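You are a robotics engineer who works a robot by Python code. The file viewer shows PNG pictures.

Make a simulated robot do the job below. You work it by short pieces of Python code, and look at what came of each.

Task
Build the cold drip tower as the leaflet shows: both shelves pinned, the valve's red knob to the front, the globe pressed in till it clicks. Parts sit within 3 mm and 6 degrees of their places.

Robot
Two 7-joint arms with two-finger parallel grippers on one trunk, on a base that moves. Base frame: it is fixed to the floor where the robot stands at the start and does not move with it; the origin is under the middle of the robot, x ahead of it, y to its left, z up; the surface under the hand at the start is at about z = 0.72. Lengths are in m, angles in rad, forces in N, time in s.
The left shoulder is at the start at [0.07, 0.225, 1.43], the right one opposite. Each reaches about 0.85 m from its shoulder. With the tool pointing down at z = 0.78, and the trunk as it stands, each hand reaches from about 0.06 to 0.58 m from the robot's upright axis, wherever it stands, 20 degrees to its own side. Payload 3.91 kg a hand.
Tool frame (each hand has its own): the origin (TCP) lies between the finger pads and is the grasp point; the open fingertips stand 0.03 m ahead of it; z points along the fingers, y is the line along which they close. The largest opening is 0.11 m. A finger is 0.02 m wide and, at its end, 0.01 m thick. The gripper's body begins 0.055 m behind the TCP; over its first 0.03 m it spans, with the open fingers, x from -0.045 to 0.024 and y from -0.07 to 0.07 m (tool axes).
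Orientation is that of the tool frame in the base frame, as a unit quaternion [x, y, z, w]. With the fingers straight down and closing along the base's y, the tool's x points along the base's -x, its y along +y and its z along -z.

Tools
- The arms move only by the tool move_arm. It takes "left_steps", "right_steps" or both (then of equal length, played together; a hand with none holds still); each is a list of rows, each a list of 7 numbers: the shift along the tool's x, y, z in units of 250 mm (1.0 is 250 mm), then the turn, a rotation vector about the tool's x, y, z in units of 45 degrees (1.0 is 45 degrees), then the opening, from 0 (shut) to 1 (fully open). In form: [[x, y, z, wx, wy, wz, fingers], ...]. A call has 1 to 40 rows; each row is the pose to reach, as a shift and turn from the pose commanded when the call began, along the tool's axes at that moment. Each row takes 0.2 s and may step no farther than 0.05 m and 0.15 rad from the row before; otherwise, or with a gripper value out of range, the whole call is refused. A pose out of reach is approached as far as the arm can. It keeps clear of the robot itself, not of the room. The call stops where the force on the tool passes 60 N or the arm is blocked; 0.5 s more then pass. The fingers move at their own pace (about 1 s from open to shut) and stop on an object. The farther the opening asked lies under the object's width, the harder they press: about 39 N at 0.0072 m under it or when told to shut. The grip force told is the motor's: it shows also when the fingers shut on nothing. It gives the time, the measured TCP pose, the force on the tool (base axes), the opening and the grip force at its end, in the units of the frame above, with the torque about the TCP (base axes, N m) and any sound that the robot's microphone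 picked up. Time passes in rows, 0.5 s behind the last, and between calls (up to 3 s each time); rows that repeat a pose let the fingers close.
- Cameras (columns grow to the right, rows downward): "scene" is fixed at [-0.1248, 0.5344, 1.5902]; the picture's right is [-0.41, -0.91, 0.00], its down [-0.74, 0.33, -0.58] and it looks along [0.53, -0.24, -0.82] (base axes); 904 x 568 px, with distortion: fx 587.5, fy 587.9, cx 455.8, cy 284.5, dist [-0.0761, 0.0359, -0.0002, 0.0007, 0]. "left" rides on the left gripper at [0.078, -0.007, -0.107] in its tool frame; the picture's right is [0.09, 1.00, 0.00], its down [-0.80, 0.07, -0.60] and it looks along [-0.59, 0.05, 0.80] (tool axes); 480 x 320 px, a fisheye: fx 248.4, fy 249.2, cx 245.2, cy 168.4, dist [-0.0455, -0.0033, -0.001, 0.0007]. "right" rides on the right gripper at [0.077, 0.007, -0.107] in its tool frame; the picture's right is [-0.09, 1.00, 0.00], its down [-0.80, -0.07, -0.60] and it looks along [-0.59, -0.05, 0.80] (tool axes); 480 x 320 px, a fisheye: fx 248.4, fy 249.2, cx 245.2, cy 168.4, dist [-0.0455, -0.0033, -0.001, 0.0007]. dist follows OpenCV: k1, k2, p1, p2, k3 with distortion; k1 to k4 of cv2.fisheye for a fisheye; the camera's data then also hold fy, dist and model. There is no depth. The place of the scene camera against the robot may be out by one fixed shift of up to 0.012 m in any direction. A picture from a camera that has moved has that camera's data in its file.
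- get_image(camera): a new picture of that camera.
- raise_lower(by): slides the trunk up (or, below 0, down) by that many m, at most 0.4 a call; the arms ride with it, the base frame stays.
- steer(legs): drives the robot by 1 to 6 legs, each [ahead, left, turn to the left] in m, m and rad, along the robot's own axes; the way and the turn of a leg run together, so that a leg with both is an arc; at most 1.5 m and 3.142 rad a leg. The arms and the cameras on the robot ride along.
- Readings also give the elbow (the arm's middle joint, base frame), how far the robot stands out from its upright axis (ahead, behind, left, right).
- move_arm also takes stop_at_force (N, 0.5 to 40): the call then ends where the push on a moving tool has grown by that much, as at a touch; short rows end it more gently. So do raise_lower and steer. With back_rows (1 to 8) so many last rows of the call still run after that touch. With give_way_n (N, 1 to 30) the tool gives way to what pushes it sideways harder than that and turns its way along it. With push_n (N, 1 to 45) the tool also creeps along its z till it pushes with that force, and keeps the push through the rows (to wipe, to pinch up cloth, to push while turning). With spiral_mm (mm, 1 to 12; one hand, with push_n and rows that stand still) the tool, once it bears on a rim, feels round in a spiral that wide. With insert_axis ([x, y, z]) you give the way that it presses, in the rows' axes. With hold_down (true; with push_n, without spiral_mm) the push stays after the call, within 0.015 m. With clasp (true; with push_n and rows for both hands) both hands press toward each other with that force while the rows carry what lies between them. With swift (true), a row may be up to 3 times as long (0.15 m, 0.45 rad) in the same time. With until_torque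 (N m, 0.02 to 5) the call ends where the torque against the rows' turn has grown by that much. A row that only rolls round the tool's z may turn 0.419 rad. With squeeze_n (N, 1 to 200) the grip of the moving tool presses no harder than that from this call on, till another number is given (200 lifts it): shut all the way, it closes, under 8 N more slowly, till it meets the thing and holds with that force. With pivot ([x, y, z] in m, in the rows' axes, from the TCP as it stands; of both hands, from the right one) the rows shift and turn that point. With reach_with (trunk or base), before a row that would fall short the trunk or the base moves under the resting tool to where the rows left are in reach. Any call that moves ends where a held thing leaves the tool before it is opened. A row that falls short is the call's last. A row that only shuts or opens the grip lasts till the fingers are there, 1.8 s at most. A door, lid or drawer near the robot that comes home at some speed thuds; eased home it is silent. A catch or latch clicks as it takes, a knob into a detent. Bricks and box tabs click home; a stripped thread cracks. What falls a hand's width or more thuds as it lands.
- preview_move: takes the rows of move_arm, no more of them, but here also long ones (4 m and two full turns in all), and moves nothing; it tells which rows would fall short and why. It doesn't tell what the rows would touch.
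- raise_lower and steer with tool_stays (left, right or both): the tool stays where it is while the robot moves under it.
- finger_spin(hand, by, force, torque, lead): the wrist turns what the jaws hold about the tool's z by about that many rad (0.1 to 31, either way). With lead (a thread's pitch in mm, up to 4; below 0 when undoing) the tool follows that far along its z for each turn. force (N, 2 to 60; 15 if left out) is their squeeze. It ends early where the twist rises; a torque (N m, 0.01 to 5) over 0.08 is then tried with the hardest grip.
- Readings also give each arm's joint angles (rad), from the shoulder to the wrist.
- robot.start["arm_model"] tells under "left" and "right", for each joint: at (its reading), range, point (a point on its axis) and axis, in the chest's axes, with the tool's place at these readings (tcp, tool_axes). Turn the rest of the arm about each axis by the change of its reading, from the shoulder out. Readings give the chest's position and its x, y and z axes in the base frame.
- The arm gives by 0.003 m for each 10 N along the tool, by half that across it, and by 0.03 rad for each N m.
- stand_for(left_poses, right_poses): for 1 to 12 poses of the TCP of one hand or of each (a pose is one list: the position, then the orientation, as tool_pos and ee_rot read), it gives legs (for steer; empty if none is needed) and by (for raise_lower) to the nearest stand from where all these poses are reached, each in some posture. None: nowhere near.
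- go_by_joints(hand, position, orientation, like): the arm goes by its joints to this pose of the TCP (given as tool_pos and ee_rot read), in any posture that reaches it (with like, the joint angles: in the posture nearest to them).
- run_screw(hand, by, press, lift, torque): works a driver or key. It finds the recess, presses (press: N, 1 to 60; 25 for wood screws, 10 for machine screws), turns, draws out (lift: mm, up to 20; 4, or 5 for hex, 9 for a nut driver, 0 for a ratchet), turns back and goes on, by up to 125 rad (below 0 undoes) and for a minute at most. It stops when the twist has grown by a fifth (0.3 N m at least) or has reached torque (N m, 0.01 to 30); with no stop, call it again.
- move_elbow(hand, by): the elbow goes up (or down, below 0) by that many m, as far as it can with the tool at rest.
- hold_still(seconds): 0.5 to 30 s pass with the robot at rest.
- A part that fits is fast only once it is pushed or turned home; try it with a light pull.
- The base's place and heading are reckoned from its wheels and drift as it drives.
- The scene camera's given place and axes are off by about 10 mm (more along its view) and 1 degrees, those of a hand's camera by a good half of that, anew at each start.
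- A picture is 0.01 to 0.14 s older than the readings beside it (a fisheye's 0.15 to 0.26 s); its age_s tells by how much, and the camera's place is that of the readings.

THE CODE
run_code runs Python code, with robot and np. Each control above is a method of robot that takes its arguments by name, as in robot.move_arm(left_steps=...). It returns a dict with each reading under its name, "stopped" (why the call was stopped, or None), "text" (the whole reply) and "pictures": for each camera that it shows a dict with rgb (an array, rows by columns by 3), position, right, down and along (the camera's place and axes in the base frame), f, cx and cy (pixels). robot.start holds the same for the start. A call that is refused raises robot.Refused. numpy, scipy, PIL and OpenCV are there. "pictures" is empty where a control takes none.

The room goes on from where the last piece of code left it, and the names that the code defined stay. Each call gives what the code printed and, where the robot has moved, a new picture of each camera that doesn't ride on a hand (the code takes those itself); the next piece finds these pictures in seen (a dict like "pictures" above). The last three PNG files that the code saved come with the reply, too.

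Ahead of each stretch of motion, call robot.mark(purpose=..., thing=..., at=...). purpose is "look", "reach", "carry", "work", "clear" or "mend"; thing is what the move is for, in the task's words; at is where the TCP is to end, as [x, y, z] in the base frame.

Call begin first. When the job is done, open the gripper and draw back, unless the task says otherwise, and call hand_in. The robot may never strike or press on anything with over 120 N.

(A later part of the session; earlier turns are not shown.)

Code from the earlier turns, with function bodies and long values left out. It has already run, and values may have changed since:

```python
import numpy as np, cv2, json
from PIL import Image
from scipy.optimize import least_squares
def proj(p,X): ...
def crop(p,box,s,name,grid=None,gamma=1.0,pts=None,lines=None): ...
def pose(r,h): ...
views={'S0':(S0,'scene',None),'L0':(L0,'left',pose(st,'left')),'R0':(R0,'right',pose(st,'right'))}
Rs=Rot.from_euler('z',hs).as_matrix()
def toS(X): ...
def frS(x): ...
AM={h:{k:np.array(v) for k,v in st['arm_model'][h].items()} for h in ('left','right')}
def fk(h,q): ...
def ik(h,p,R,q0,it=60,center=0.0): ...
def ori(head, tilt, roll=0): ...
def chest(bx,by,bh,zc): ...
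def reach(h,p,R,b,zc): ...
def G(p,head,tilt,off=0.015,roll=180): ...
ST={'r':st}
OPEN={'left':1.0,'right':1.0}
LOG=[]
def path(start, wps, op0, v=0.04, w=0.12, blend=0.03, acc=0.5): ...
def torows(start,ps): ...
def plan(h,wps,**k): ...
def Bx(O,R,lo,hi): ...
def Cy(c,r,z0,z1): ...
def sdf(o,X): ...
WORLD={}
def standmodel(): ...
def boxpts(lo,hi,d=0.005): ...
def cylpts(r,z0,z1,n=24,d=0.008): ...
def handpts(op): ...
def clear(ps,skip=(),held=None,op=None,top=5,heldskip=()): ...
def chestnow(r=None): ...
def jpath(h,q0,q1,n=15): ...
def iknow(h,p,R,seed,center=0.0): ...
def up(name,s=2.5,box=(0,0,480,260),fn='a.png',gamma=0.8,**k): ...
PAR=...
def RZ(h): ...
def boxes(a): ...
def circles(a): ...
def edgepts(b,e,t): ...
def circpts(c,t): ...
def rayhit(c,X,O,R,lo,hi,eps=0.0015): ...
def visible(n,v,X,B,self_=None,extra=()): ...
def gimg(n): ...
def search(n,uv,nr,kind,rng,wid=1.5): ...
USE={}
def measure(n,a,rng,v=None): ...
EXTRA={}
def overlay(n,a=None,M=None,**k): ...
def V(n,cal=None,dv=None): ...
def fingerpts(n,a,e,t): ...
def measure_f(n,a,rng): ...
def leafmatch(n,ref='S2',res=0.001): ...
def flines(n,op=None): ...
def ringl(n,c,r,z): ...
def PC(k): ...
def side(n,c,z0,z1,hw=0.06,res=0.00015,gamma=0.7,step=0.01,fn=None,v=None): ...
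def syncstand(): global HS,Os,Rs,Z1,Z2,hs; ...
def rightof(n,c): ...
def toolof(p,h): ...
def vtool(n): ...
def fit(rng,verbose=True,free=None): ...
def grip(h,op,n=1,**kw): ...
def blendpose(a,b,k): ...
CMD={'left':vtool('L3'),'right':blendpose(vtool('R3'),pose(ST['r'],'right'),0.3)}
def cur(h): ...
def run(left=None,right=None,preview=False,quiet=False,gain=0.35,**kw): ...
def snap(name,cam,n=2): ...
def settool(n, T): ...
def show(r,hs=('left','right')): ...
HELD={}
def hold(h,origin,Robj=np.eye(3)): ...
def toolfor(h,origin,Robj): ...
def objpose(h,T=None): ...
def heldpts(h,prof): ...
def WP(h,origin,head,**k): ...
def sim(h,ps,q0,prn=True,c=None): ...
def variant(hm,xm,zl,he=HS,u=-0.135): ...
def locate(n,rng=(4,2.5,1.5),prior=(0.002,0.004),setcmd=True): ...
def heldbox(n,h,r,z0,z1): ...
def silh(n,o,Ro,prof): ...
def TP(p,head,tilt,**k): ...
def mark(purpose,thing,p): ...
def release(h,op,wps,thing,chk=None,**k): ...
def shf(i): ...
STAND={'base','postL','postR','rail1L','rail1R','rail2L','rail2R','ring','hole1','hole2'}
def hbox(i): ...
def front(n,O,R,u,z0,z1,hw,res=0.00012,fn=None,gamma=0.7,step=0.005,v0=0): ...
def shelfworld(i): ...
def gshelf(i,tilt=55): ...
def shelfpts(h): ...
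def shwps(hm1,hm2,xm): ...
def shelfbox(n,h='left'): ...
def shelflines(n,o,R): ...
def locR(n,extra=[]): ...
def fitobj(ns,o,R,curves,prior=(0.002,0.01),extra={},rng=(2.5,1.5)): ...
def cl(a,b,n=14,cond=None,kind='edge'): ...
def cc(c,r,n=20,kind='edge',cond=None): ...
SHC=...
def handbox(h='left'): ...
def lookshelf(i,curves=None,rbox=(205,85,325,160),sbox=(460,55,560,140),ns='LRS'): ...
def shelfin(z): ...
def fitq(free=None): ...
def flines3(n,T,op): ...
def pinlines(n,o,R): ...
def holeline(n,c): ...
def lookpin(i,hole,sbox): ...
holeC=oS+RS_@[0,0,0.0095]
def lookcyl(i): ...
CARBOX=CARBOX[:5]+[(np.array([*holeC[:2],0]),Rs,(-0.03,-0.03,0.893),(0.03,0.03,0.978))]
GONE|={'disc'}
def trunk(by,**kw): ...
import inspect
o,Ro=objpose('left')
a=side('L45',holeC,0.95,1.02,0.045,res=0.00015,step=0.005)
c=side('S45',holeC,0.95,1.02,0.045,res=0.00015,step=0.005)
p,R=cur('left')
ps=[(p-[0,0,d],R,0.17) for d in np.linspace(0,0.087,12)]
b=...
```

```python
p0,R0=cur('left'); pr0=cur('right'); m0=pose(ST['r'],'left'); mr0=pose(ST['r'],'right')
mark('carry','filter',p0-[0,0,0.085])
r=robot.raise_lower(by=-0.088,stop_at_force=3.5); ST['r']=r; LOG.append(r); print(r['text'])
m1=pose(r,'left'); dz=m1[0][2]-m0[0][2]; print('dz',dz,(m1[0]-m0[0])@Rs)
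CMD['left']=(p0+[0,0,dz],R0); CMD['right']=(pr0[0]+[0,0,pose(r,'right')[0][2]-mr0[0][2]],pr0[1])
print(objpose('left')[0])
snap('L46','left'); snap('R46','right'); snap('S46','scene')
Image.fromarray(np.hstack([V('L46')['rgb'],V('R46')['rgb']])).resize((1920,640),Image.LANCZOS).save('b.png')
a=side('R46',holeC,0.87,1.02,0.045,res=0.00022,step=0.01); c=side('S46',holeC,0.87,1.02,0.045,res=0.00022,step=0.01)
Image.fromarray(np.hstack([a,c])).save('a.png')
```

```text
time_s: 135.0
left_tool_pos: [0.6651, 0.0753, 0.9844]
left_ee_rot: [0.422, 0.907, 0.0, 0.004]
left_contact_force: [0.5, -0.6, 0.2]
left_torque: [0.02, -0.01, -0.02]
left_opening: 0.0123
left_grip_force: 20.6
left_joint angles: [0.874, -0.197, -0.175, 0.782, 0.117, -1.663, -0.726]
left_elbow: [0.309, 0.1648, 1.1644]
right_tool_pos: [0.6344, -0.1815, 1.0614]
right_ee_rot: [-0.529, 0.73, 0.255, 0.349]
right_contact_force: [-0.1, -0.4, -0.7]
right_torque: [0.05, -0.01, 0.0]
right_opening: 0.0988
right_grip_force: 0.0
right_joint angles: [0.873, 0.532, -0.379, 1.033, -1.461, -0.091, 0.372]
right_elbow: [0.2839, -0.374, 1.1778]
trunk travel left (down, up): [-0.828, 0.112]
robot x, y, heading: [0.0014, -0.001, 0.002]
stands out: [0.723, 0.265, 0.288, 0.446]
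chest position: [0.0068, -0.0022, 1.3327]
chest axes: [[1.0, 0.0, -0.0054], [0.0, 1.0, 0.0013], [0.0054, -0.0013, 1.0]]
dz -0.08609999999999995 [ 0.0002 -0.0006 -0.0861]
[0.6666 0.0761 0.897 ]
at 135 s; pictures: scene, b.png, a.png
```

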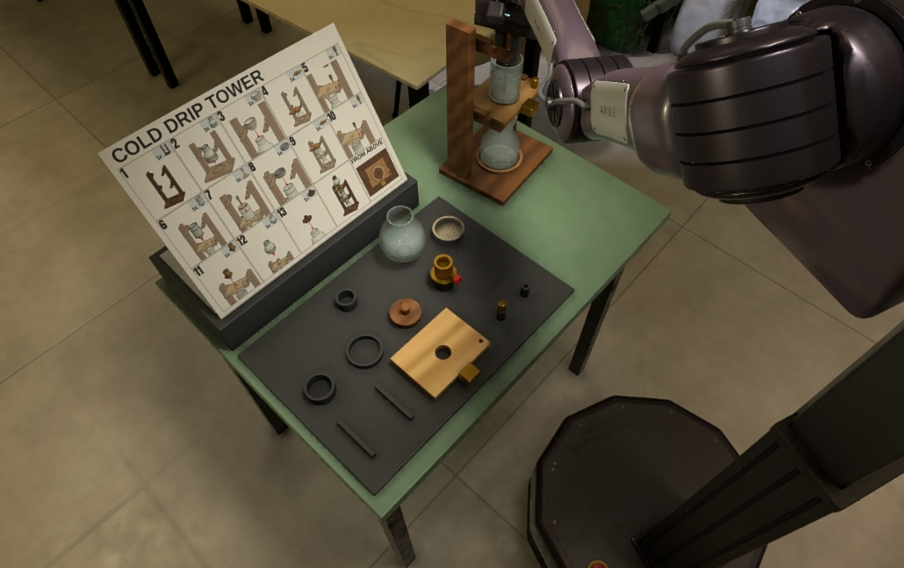

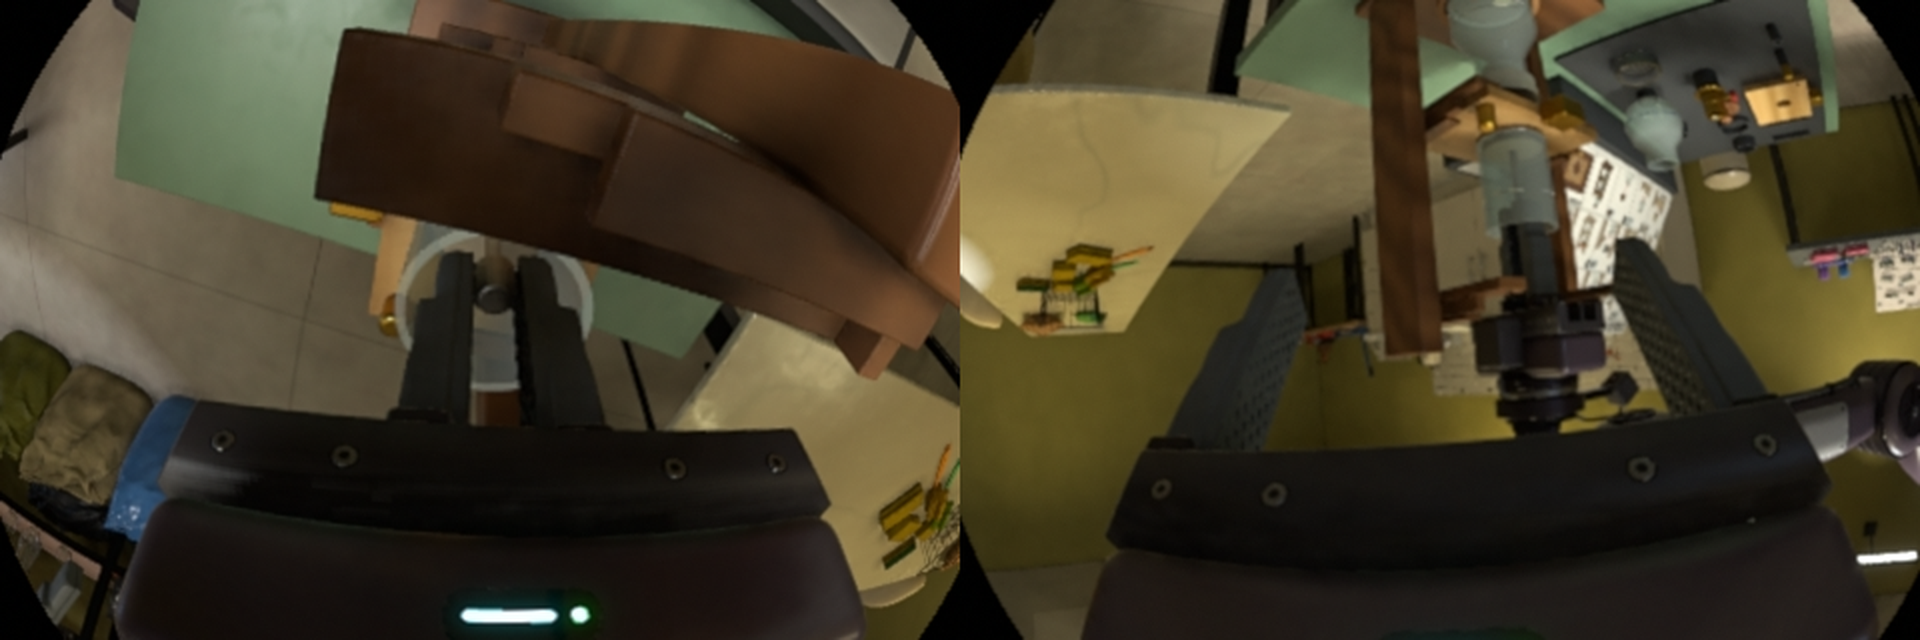

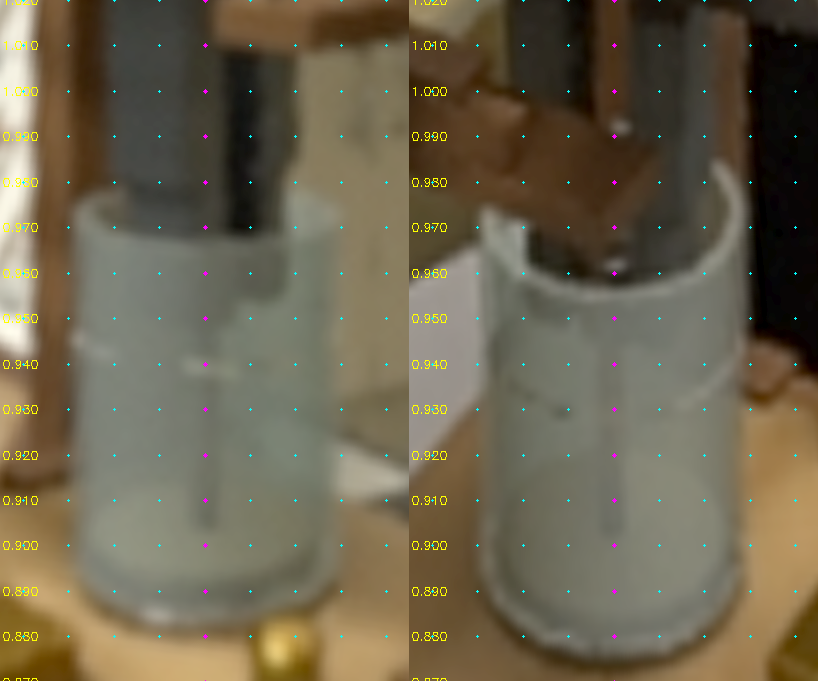

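```python
p0,R0=cur('left'); m0=pose(ST['r'],'left')
pl=[(p0-[0,0,d],R0,0.0) for d in (0.0015,0.003,0.0045,0.006,0.007)]
r=run(left=pl,stop_at_force=3.0)
print((pose(r,'left')[0]-m0[0])@Rs, objpose('left')[0])
```

```text
left read-aim mm (stand axes) [-0.2  0.3  6.6] mrad [-7.  2. -1.]
left p [0.6655 0.0761 0.9834] S [0.0014 0.0003 0.9834] head -25.0 tilt 89.5 F [-0.4, 0.1, 0.0] mean None T [0.01, 0.0, 0.01] op 0.0123 g 20.4 
   q [0.88, -0.199, -0.173, 0.771, 0.115, -1.656, -0.724] elb [0.3068, 0.1608, 1.1612]
t 136.1 stopped stopped in row 3 (left hand): the force on the tool changed by as much as was asked; the commanded pose now lies on the row's line, as far along as the tool got chest [0.0068, -0.0021, 1.3328] {'stopped in row 3 (left hand)': "the force on the tool changed by as much as was asked; the commanded pose now lies on the row's line, as far along as the tool got"}
[ 0.0007  0.0005 -0.001 ] [0.6665 0.0757 0.8966]
at 136 s; pictures: scene
```

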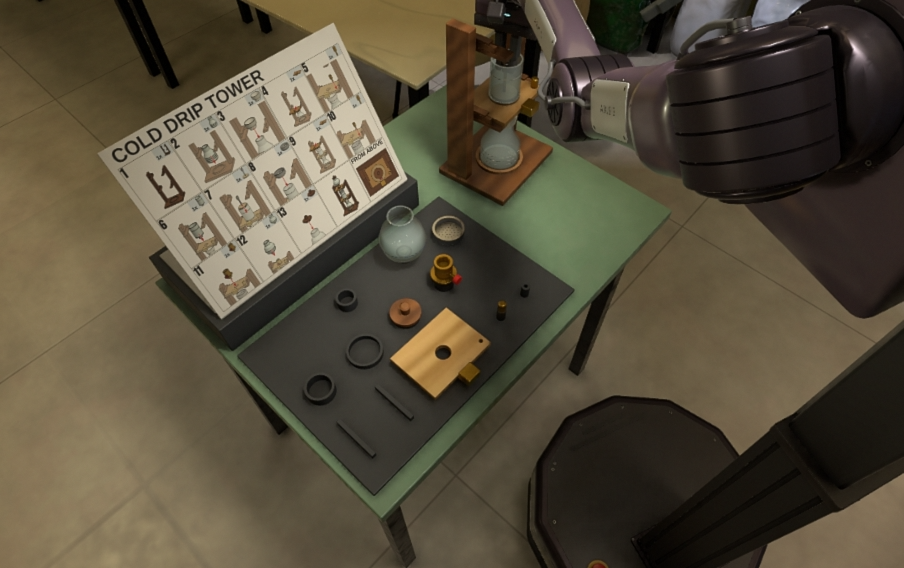

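```python
GONE|={'disc'}
p0,R0=cur('left'); q0=ST['r']['left_joint angles']; c0,_=chestnow()
print(c0, PC('sieve'))
sv=np.array([*PC('sieve')[:2],0])
def tosieve(start):
    return path(start,[TP(frS([-0.06,0.005,1.085]),-50,90,op=0.3,b=0.03),TP([0.53,0.16,1.0],-50,90,op=0.68,b=0.08),TP([sv[0],sv[1],0.86],-50,90,b=0.04),TP([sv[0],sv[1],0.80],-50,90)],0.17)
pl=tosieve((p0+[0,0,0.088],R0))
pl2=pl+[(np.array([sv[0],sv[1],z]),pl[-1][1],0.68) for z in (0.785,0.767)]
clear(pl2,skip=('cyl','carafe','funnel','pinA'),top=8)
out=sim('left',pl2,q0,c=c0+[0,0,0.088])
print(AM['left']['range'])
```

```text
[ 0.0068 -0.0021  1.3328] [0.5249 0.2537 0.75  ]
clear: fing/rail2 -3@3, fing/sieve 6@14, fing/table 12@14, body/globe 19@14, body/rail2 22@5, body/posts 22@5, fing/globe 28@12, body/leaflet 35@14
1 [ 0.84 -0.2  -0.19  0.85  0.12 -1.69 -0.72] 0.0 [0.303 0.158 1.239]
5 [ 0.4  -0.06 -0.21  1.39  0.13 -1.79 -0.78] 0.0 [0.206 0.198 1.153]
9 [ 0.26 -0.01  0.    1.25  0.06 -1.51 -0.94] 0.0 [0.169 0.219 1.137]
13 [ 0.39  0.02  0.08  0.78  0.02 -1.16 -0.97] 0.0 [0.203 0.228 1.151]
15 [ 0.5   0.03  0.08  0.5   0.02 -1.   -0.97] 0.0001 [0.233 0.231 1.168]
[[-1.1519  2.9671]
 [-0.4014  2.5656]
 [-2.5656  2.5656]
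 [ 0.0349  2.5133]
 [-1.4661  1.4661]
 [-2.0071  2.0071]
 [-3.002   3.002 ]]
at 136 s; pictures: none, as the robot has not moved
```

```python
def tosieve(start):
    return path(start,[TP(frS([-0.075,0.0,1.09]),-50,90,op=0.2,b=0.025),TP([0.53,0.16,1.01],-50,90,op=0.68,b=0.08),TP([sv[0],sv[1],0.87],-50,90,b=0.04),TP([sv[0],sv[1],0.81],-50,90)],0.17)
pl=tosieve((p0+[0,0,0.088],R0)); clear(pl,skip=('cyl','carafe','funnel','pinA'),top=4)
mark('clear','filter',p0+[0,0,0.088])
grip('left',0.17)
r=trunk(0.088)
snap('L47','left'); snap('R47','right')
Image.fromarray(np.hstack([V('L47')['rgb'],V('R47')['rgb']])).resize((1920,640),Image.LANCZOS).save('b.png')
```

```text
clear: fing/rail2 1@4, body/posts 25@6, fing/globe 28@12, body/rail2 29@6
left p [0.6652 0.0763 0.9832] S [0.0012 0.0006 0.9832] head 1.5 tilt 89.7 F [0.4, 0.0, 0.3] mean [0.0, 0.09, -0.05] T [0.01, 0.01, 0.0] op 0.0184 g 0.0 
   q [0.878, -0.199, -0.173, 0.773, 0.115, -1.658, -0.724] elb [0.3096, 0.1632, 1.1605]
t 136.9 stopped None chest [0.0067, -0.0022, 1.3328] {}
left read-aim [-1.4  1.1 -2.4]
right read-aim [ 0.9 -0.2  0.1]
left p [0.6637 0.0764 1.069 ] S [-0.      0.0014  1.069 ] head 1.5 tilt 89.7 F [-0.8, -0.1, 0.0] mean None T [0.03, -0.01, 0.03] op 0.0184 g 0.0 
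   q [0.876, -0.197, -0.173, 0.773, 0.113, -1.656, -0.723] elb [0.3102, 0.1631, 1.2475]
right p [ 0.6344 -0.1809  1.1496] S [-0.1515 -0.2087  1.1496] head 72.1 tilt 38.8 F [0.7, -0.2, 0.2] mean None T [0.02, 0.0, -0.02] op 0.0988 g 0.1 
   q [0.869, 0.531, -0.375, 1.03, -1.461, -0.093, 0.367] elb [0.2801, -0.3678, 1.2691]
t 138.5 stopped None chest [0.0082, -0.0009, 1.4218] {}
at 139 s; pictures: scene, b.png
```

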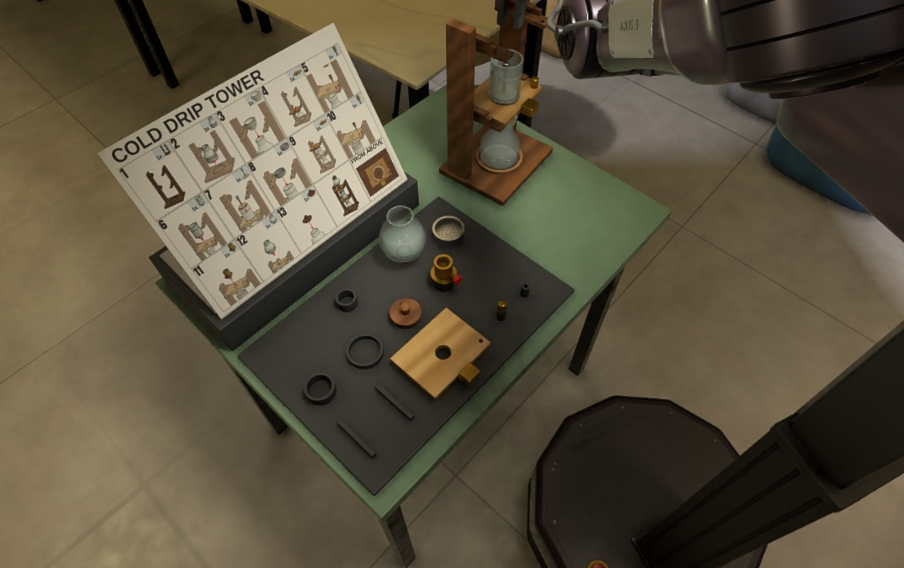

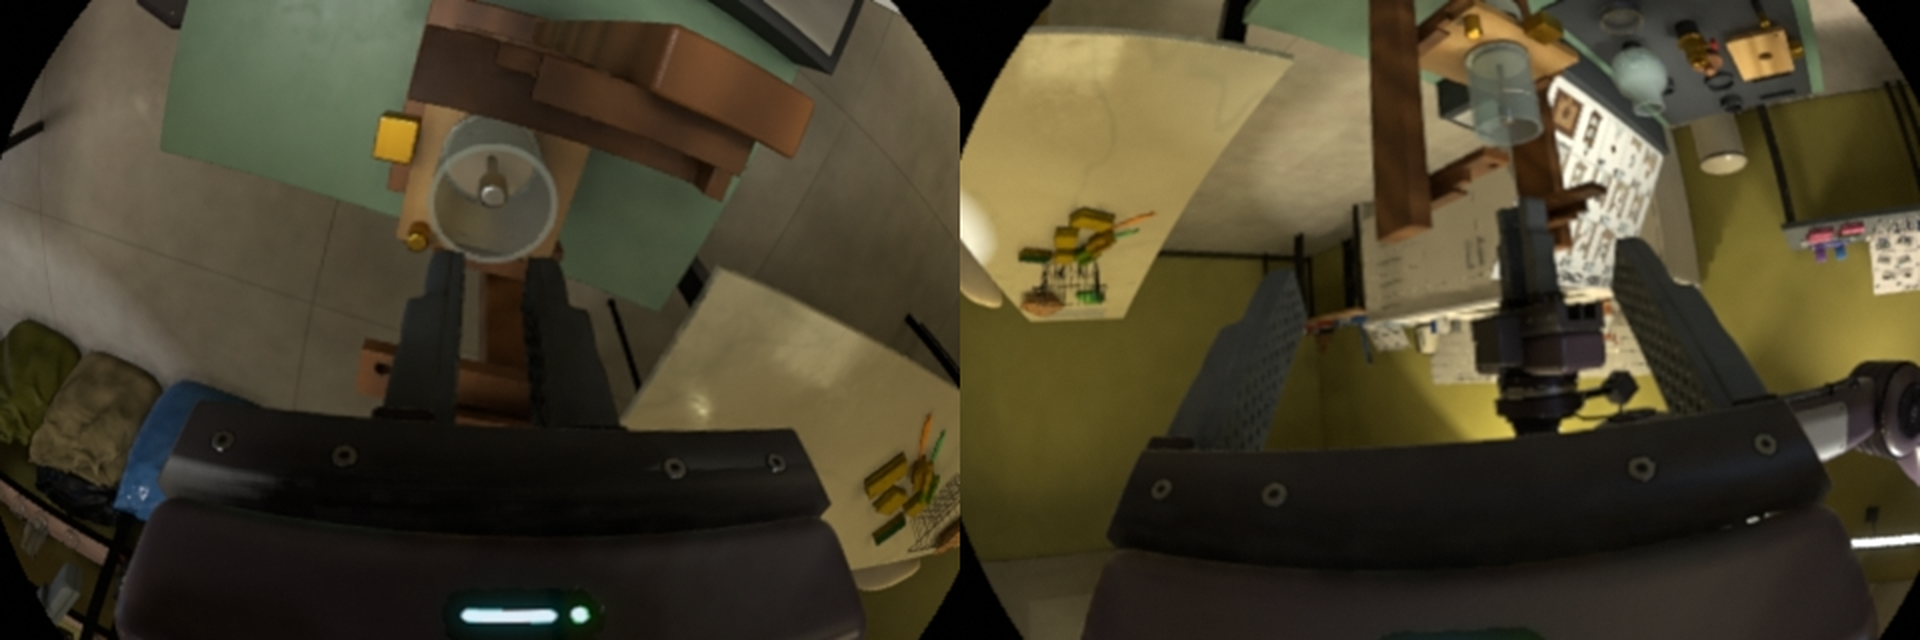

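```python
def tosieve(start):
    return path(start,[TP(frS([-0.07,0.0,1.095]),-50,90,op=0.2,b=0.03),TP(frS([-0.09,0.12,1.07]),-50,90,op=0.4,b=0.06),TP([sv[0],sv[1],0.90],-50,90,op=0.68,b=0.05),TP([sv[0],sv[1],0.81],-50,90)],0.17)
pl=tosieve(cur('left')); clear(pl,skip=('cyl','carafe','funnel','pinA'),top=5)
run(left=pl,preview=True); _=sim('left',pl,ST['r']['left_joint angles'])
```

```text
clear: fing/rail2 26@4, fing/globe 28@12, fing/sieve 31@13, body/posts 38@6, body/globe 39@13
14 rows: every row is in reach
1 [ 0.83 -0.2  -0.19  0.85  0.12 -1.7  -0.72] 0.0 [0.303 0.159 1.239]
5 [ 0.4  -0.06 -0.25  1.52  0.14 -1.92 -0.75] 0.0 [0.209 0.2   1.155]
9 [ 0.25 -0.   -0.03  1.4   0.09 -1.64 -0.94] 0.0 [0.165 0.22  1.136]
13 [ 0.34  0.01  0.08  0.91  0.05 -1.24 -0.99] 0.0 [0.192 0.226 1.146]
14 [ 0.36  0.01  0.08  0.84  0.04 -1.2  -0.99] 0.0 [0.198 0.227 1.149]
at 139 s; pictures: scene
```

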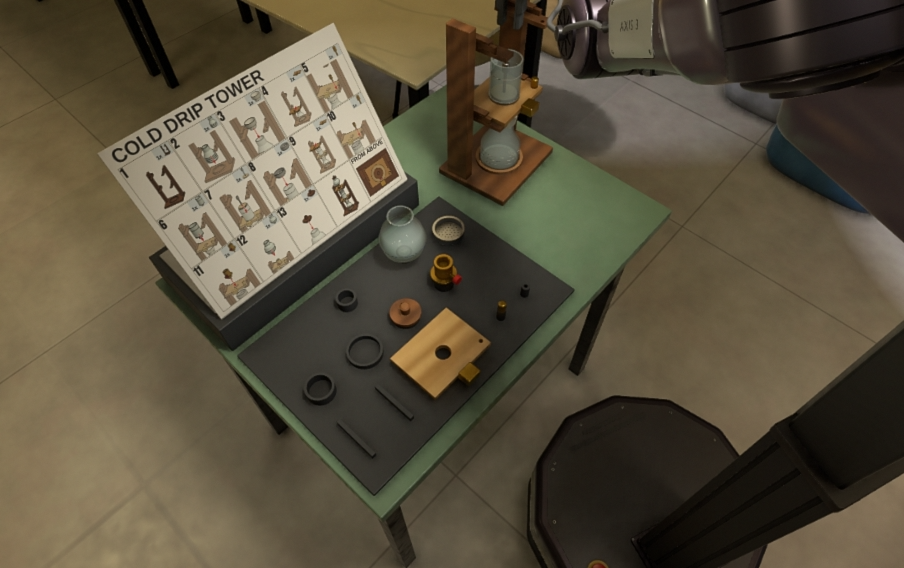

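```python
mark('reach','sieve',[sv[0],sv[1],0.767])
r=run(left=pl)
snap('L48','left'); snap('S48','scene')
print(USE['L43'] if 'L43' in USE else list(USE)[-6:])
USE['L48']=set(GONE); EXTRA['L48']=CARBOX
q=locate('L48')
print(cur('left')[0]-sv, PAR.keys())
a=crop(views['L48'][0],(0,0,480,260),3,None,gamma=0.8,pts=q); Image.fromarray(a[::-1,::-1]).save('a.png')
```

```text
left read-aim mm (stand axes) [-1.4  1.2  0.1] mrad [-3.  0. -3.]
left p [0.5231 0.2541 0.8101] S [-0.0357  0.2252  0.8101] head -70.1 tilt 89.8 F [-0.3, 0.3, 0.8] mean None T [0.0, 0.0, 0.0] op 0.0743 g 0.0 
   q [0.34, 0.005, 0.08, 0.876, 0.047, -1.211, -0.997] elb [0.1922, 0.2274, 1.1472]
t 141.9 stopped None chest [0.0063, -0.0009, 1.4224] {}
{'lid', 'hole1', 'shole2', 'cyl', 'carafe', 'funnel', 'globe', 'spin1', 'shelf1', 'spin2', 'shole1'}
L48 pts 87 med 0.19 shift mm (stand axes) [-0.7  0.9 -0.9] mrad [-8.8  4.6 -1.5] vis-read [-0.1  0.3 -1. ]
[-0.002   0.0006  0.8091] dict_keys(['zt', 'mx', 'my', 'mh', 'mw', 'md', 'mz', 'sx', 'sy', 'sh', 'bu0', 'bu1', 'bw', 'bz', 'rro', 'rri', 'rz', 'pu0', 'pu1', 'pv0', 'pv1', 'pz', 'ru0', 'ru1', 'rv0', 'rv1', 'z1', 'z2', 'rth', 'hu', 'hv', 'hr', 's1x', 's1y', 's1h', 's2x', 's2y', 's2h', 'sw', 'su0', 'su1', 'sz', 'sth', 'shr', 'spu', 'spv', 'spr', 'carafex', 'carafey', 'carafez', 'carafer', 'funnelx', 'funnely', 'funnelz', 'funnelr', 'cylx', 'cyly', 'cylz', 'cylr', 'globex', 'globey', 'globez', 'glober', 'sievex', 'sievey', 'sievez', 'siever', 'discx', 'discy', 'discz', 'discr', 'lidx', 'lidy', 'lidz', 'lidr', 'valvex', 'valvey', 'valvez', 'valver', 'fw', 'fz', 'fo'])
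at 142 s; pictures: scene, a.png
```

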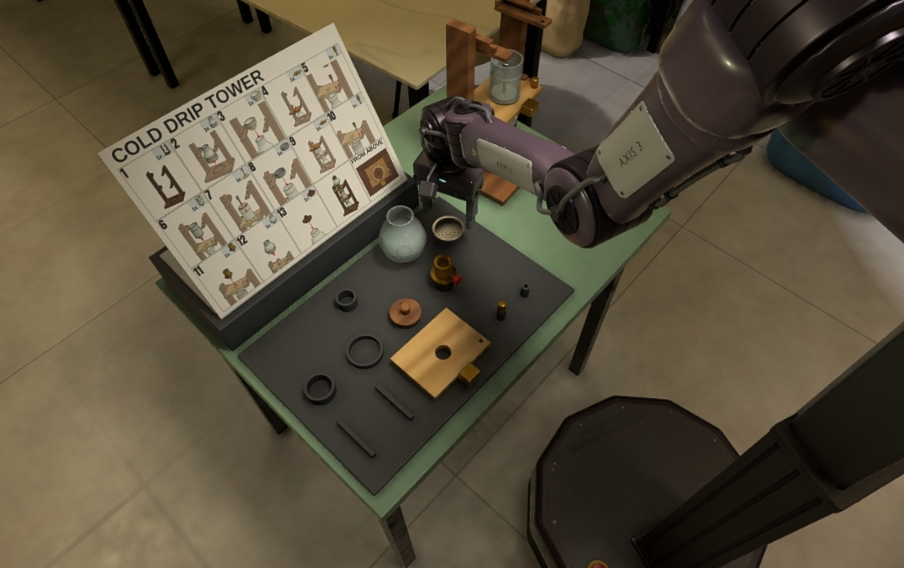

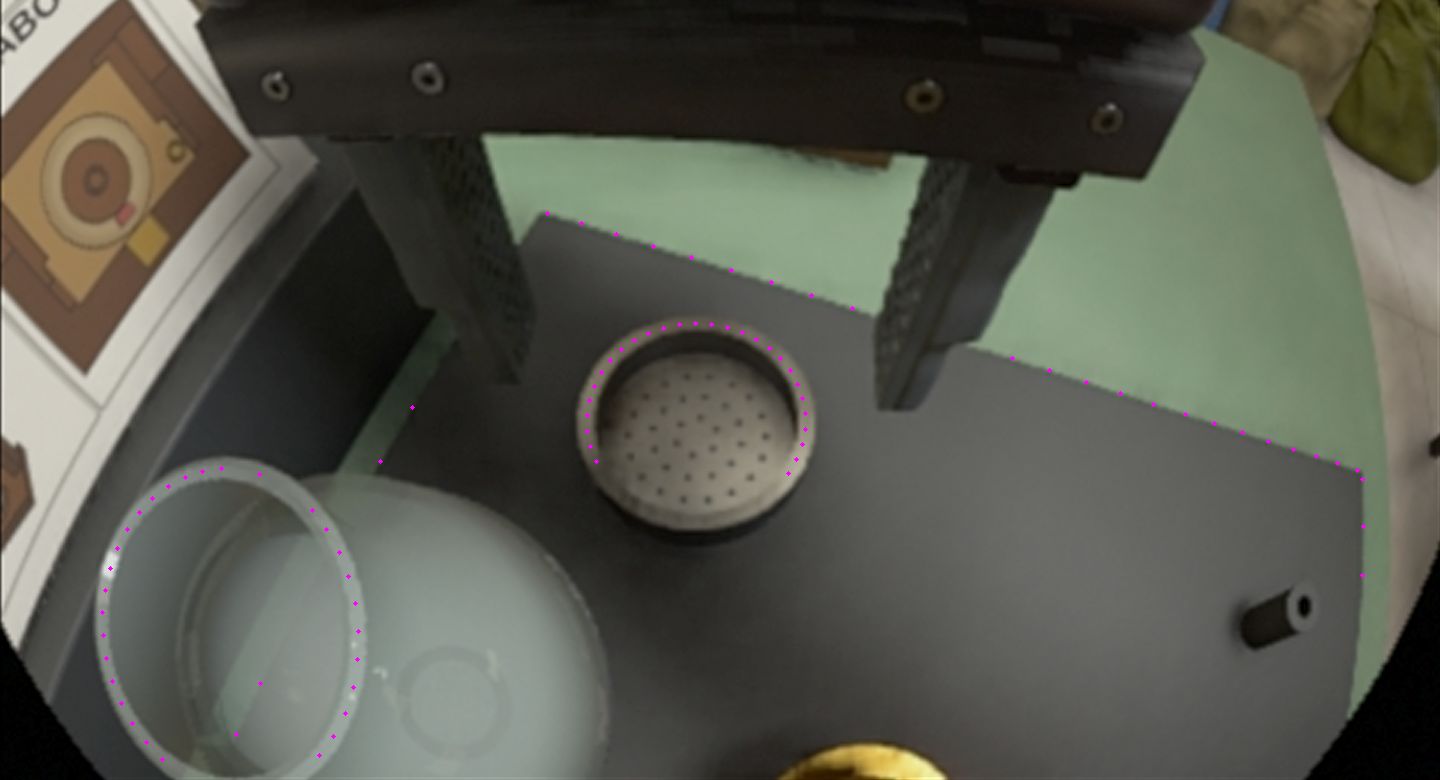

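```python
pl=plan('left',[TP([sv[0],sv[1],0.785],-50,90,b=0.01),TP([sv[0],sv[1],0.767],-50,90,v=0.02)])
r=run(left=pl)
snap('L49','left'); USE['L49']=set(GONE); EXTRA['L49']=CARBOX; q=locate('L49'); print(cur('left')[0]-sv)
a=crop(views['L49'][0],(0,0,480,260),3,None,gamma=0.8,pts=q); Image.fromarray(a[::-1,::-1]).save('a.png')
```

```text
left read-aim mm (stand axes) [ 1.1 -2.1  2.4] mrad [10. -0. -1.]
left p [0.5269 0.2524 0.7694] S [-0.0332  0.2218  0.7694] head 118.1 tilt 89.4 F [0.6, -0.8, -0.3] mean None T [-0.02, 0.01, -0.05] op 0.0743 g 0.0 
   q [0.485, 0.017, 0.063, 0.536, 0.042, -1.021, -0.976] elb [0.2285, 0.2324, 1.1682]
t 143.8 stopped None chest [0.0066, -0.0008, 1.4224] {}
L49 pts 62 med 0.22 shift mm (stand axes) [ 0.5 -1.3 -0.4] mrad [ 1.6  1.6 -2.4] vis-read [-0.1 -0.1 -1.7]
[ 0.002  -0.0014  0.7677]
at 144 s; pictures: scene, a.png
```

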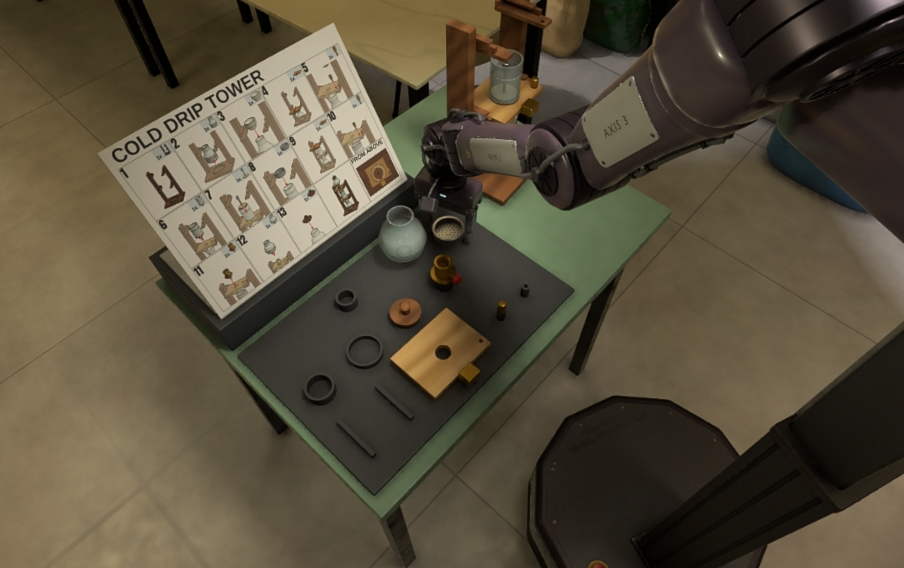

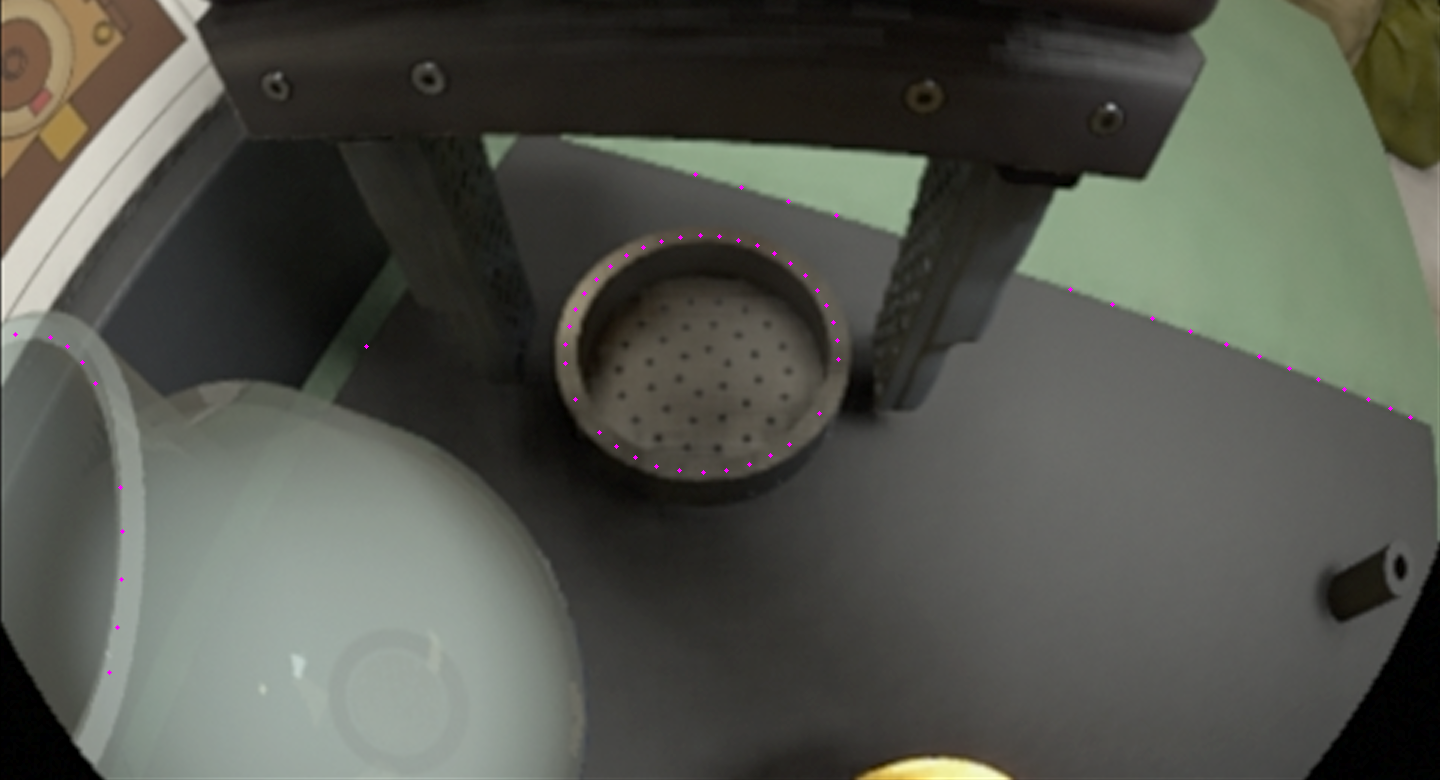

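```python
r=grip('left',0.0,squeeze_n=22)
snap('L50','left'); USE['L50']=set(GONE)|{'sieve'}; EXTRA['L50']=CARBOX+[(sv+[0,0,0.7],np.eye(3),(-0.03,-0.03,0),(0.03,0.03,0.05))]; q=locate('L50'); print(cur('left')[0]-sv)
print([ (c[0].shape,c[2]) for c in SHC])
a=crop(views['L50'][0],(0,0,480,260),3,None,gamma=0.8,pts=q); Image.fromarray(a[::-1,::-1]).save('a.png')
```

```text
left p [0.528  0.2519 0.7698] S [-0.0325  0.2209  0.7698] head 118.2 tilt 89.4 F [0.6, -0.7, 1.5] mean [-0.07, 0.0, 0.43] T [-0.07, -0.02, -0.03] op 0.0576 g 19.1 
   q [0.483, 0.017, 0.063, 0.539, 0.042, -1.023, -0.974] elb [0.2274, 0.2324, 1.1651]
t 145.3 stopped None chest [0.0063, -0.0009, 1.4225] {}
L50 pts 24 med 0.07 shift mm (stand axes) [-0.4 -0.6  0.2] mrad [-1.8 -0.8  1.8] vis-read [-1.2  0.1 -1.5]
[ 0.002  -0.0023  0.7683]
[((14, 3), 'edge'), ((14, 3), 'edge'), ((18, 3), 'edge'), ((6, 3), 'edge'), ((6, 3), 'edge'), ((14, 3), 'edge'), ((14, 3), 'edge'), ((20, 3), 'edge'), ((8, 3), 'edge')]
at 145 s; pictures: scene, a.png
```

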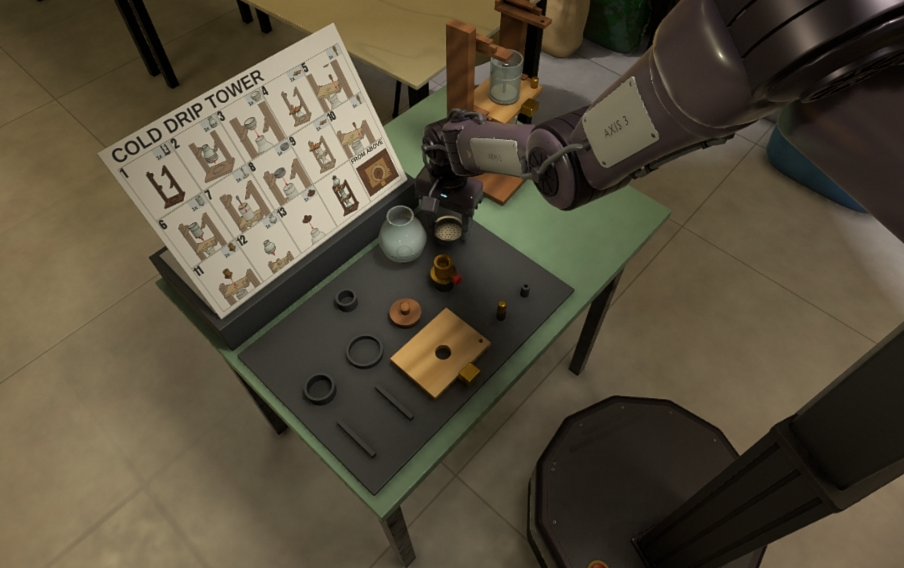

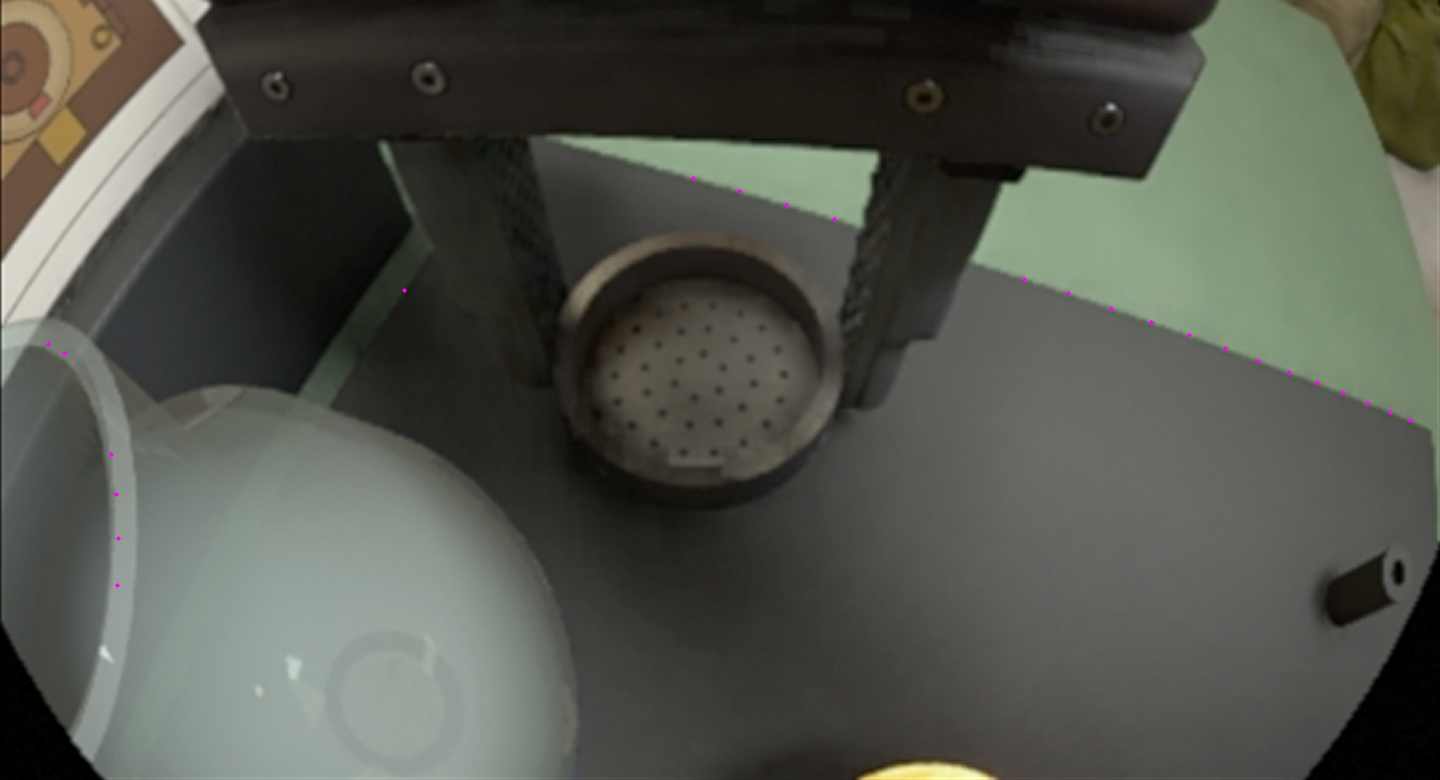

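```python
def fitring(n,c,r,kind='edge',rngs=(3,2,1.5),tsel=None,freer=True,wid=2):
    v=V(n); x=np.array([c[0],c[1],r]); t=np.linspace(0,2*np.pi,60,endpoint=False)
    if tsel is not None: t=t[tsel(t)]
    for g in rngs:
        cc=([x[0],x[1],c[2]],x[2]); uv=proj(v,circpts(cc,t)); tg=proj(v,circpts(cc,t+1e-3))-uv; tg/=np.linalg.norm(tg,axis=1,keepdims=True); nr=np.stack([-tg[:,1],tg[:,0]],1)
        off,gr=search(n,uv,nr,kind,g,wid); ok=gr>3; m=(uv+off[:,None]*nr)[ok]
        def f(y):
            e=((proj(v,circpts(([y[0],y[1],c[2]],y[2]),t[ok]))-m)*nr[ok]).sum(1)/0.4
            return np.r_[np.sign(e)*np.sqrt(np.log1p(e*e)),(y[2]-r)/(0.002 if freer else 1e-5)]
        x=least_squares(f,x,x_scale=1e-3).x
    e=((proj(v,circpts(([x[0],x[1],c[2]],x[2]),t[ok]))-m)*nr[ok]).sum(1)
    print(n,'ring',x.round(4),'S',toS([x[0],x[1],c[2]]),'n',ok.sum(),'med',np.median(np.abs(e)).round(2)); return np.array([x[0],x[1],c[2]]),x[2]
print(PAR['siever'])
for n in ('L48','L49'): fitring(n,[sv[0],sv[1],0.75],0.0295)
c_,r_=fitring('L50',[sv[0],sv[1],0.75],0.0295)
hold('left',[c_[0],c_[1],0.7315]); print(HELD['left'][0])
GONE|={'sieve'}
HP=heldpts('left',[(0.025,-0.005,0),(0.03,0,0.0185)])
cylC=np.array([holeC[0],holeC[1],0.976])
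pl=plan('left',[dict(p=cur('left')[0]+[0,0,0.10],b=0.04),WP('left',frS([-0.095,0.12,1.05]),0,b=0.07),WP('left',frS([-0.06,0.0,1.065]),0,b=0.03),WP('left',cylC+[0,0,0.08],0,b=0.02),WP('left',cylC+[0,0,0.011],0,v=0.025)])
clear(pl,skip=('cyl','carafe','funnel','pinA','sieve'),held=HP,op=0.0576,top=8)
run(left=pl,preview=True); _=sim('left',pl,ST['r']['left_joint angles'])
```

```text
0.02756736970166897
L48 ring [0.5247 0.2539 0.0301] S [-0.0344  0.2242  0.75  ] n 60 med 0.08
L49 ring [0.5251 0.2534 0.0299] S [-0.0343  0.2236  0.75  ] n 57 med 0.13
L50 ring [0.5253 0.2536 0.0298] S [-0.034   0.2237  0.75  ] n 56 med 0.18
[0.0026 0.0002 0.0368]
clear: held/cylIn 5@16, fing/cylIn 17@16, held/table 17@0, held/rail2 18@14, held/globe 23@0, fing/rail2 28@16, fing/table 29@0, body/globe 31@0
17 rows: every row is in reach
1 [ 0.45  0.02  0.07  0.62  0.04 -1.08 -0.98] 0.0 [0.221 0.228 1.162]
5 [ 0.26 -0.01 -0.03  1.32  0.1  -1.58 -0.94] 0.0 [0.167 0.22  1.138]
9 [ 0.37 -0.03 -0.24  1.56  0.16 -1.93 -0.79] 0.0 [0.197 0.208 1.15 ]
13 [ 0.83 -0.21 -0.23  0.9   0.16 -1.76 -0.73] 0.0001 [0.301 0.156 1.24 ]
17 [ 0.95 -0.22 -0.14  0.5   0.12 -1.47 -0.74] 0.0 [0.321 0.154 1.27 ]
at 145 s; pictures: scene
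```

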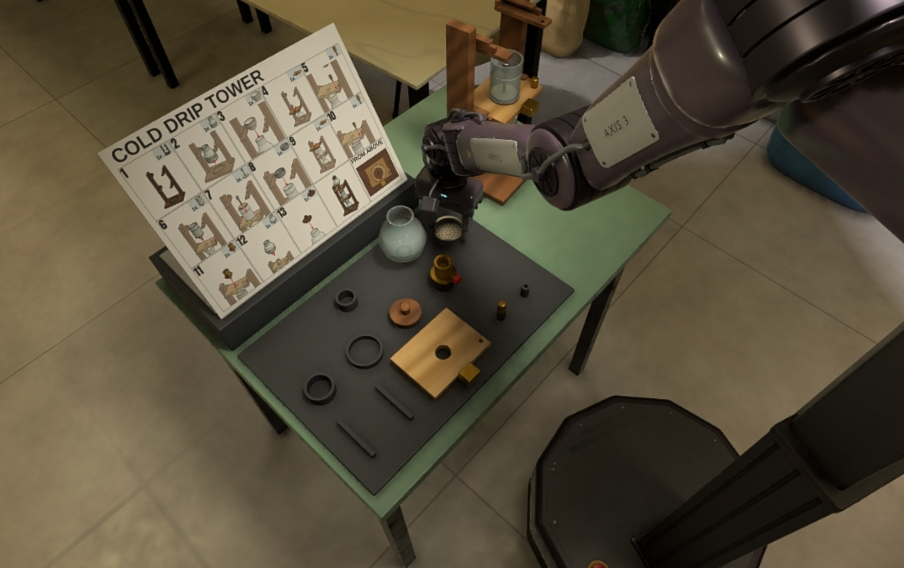

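```python
pl=plan('left',[dict(p=cur('left')[0]+[0,0,0.10],b=0.04),WP('left',frS([-0.115,0.12,0.975]),0,b=0.06),WP('left',frS([-0.11,0.0,1.0]),0,b=0.045),WP('left',cylC+[0,0,0.024],0,b=0.012),WP('left',cylC+[0,0,0.011],0,v=0.025)])
clear(pl,skip=('cyl','carafe','funnel','pinA','sieve'),held=HP,op=0.0576,top=8)
run(left=pl,preview=True); _=sim('left',pl,ST['r']['left_joint angles'])
```

```text
clear: held/cylIn 5@14, held/table 16@0, fing/cylIn 17@14, held/rail2 18@12, held/globe 23@0, body/rail2 27@7, fing/rail2 28@14, fing/table 28@0
15 rows: every row is in reach
1 [ 0.46  0.02  0.07  0.62  0.04 -1.08 -0.98] 0.0 [0.221 0.228 1.163]
5 [ 0.24 -0.01 -0.06  1.31  0.12 -1.56 -0.93] 0.0 [0.161 0.216 1.136]
9 [ 0.34 -0.07 -0.33  1.45  0.2  -1.8  -0.74] 0.0 [0.19  0.194 1.148]
13 [ 0.82 -0.21 -0.21  0.76  0.16 -1.6  -0.73] 0.0001 [0.298 0.154 1.237]
15 [ 0.95 -0.22 -0.14  0.5   0.12 -1.47 -0.74] 0.0 [0.321 0.154 1.27 ]
at 145 s; pictures: scene
```

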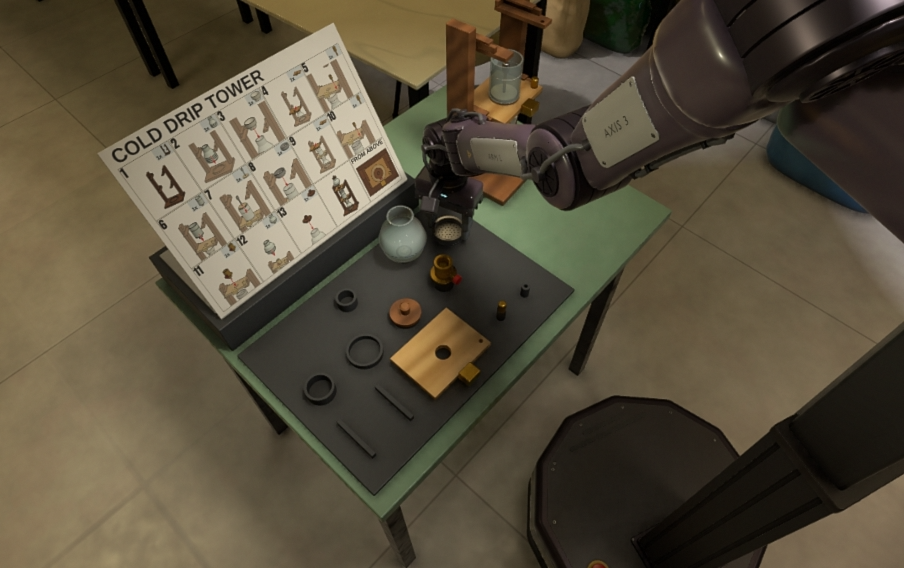

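```python
pl=plan('left',[dict(p=cur('left')[0]+[0,0,0.10],b=0.04),WP('left',frS([-0.115,0.12,0.975]),0,b=0.06),WP('left',frS([-0.11,0.0,1.003]),0,b=0.045),WP('left',cylC+[0,0,0.026],0,b=0.012),WP('left',cylC+[0,0,0.013],0,v=0.025)])
mark('carry','sieve',toolfor('left',cylC,np.eye(3))[0])
r=run(left=pl)
def looksv(i):
    L,R_,S_='L%d'%i,'R%d'%i,'S%d'%i
    snap(L,'left'); snap(R_,'right'); snap(S_,'scene'); USE[L]=USE['L45']|GONE; EXTRA[L]=CARBOX+[heldbox(L,'left',0.03,-0.1,0.02)]; q=locate(L); o,Ro=objpose('left'); print((o-cylC)@Rs, Ro[:,2]@Rs)
    locR(R_,[(o,Ro,(-0.03,-0.03,-0.1),(0.03,0.03,0.02))])
    Image.fromarray(np.hstack([side(n,cylC,0.95,1.025,0.045,res=0.00012,step=0.005) for n in (R_,S_)])).save('a.png')
    up(L,box=(120,20,380,200),s=5,fn='b.png',pts=q)
looksv(51)
```

```text
left read-aim mm (stand axes) [-0.  -0.6  0.6] mrad [ 5. -1.  1.]
left p [0.6674 0.0727 1.0264] S [ 0.0014 -0.0036  1.0264] head 118.2 tilt 89.4 F [0.1, -0.3, 0.3] mean None T [-0.02, 0.02, 0.05] op 0.0576 g 18.6 
   q [0.911, -0.208, -0.162, 0.588, 0.082, -1.517, -0.693] elb [0.3131, 0.1616, 1.2588]
t 149.5 stopped None chest [0.0078, -0.0023, 1.4222] {}
L51 pts 175 med 0.34 shift mm (stand axes) [-0.1  0.6 -1.3] mrad [ 1.3 -2.1  0.8] vis-read [-0.2  1.2 -1.9]
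[-0.0001  0.0008  0.0117] [-0.0025 -0.0038  1.    ]
R51 pts 84 med 0.26 shift mm (stand axes) [-0.4  0.3  0.4] mrad [-1.9  1.8 -0.7] vis-read [ 0.4 -0.7 -0.6]
at 149 s; pictures: scene, a.png, b.png
```

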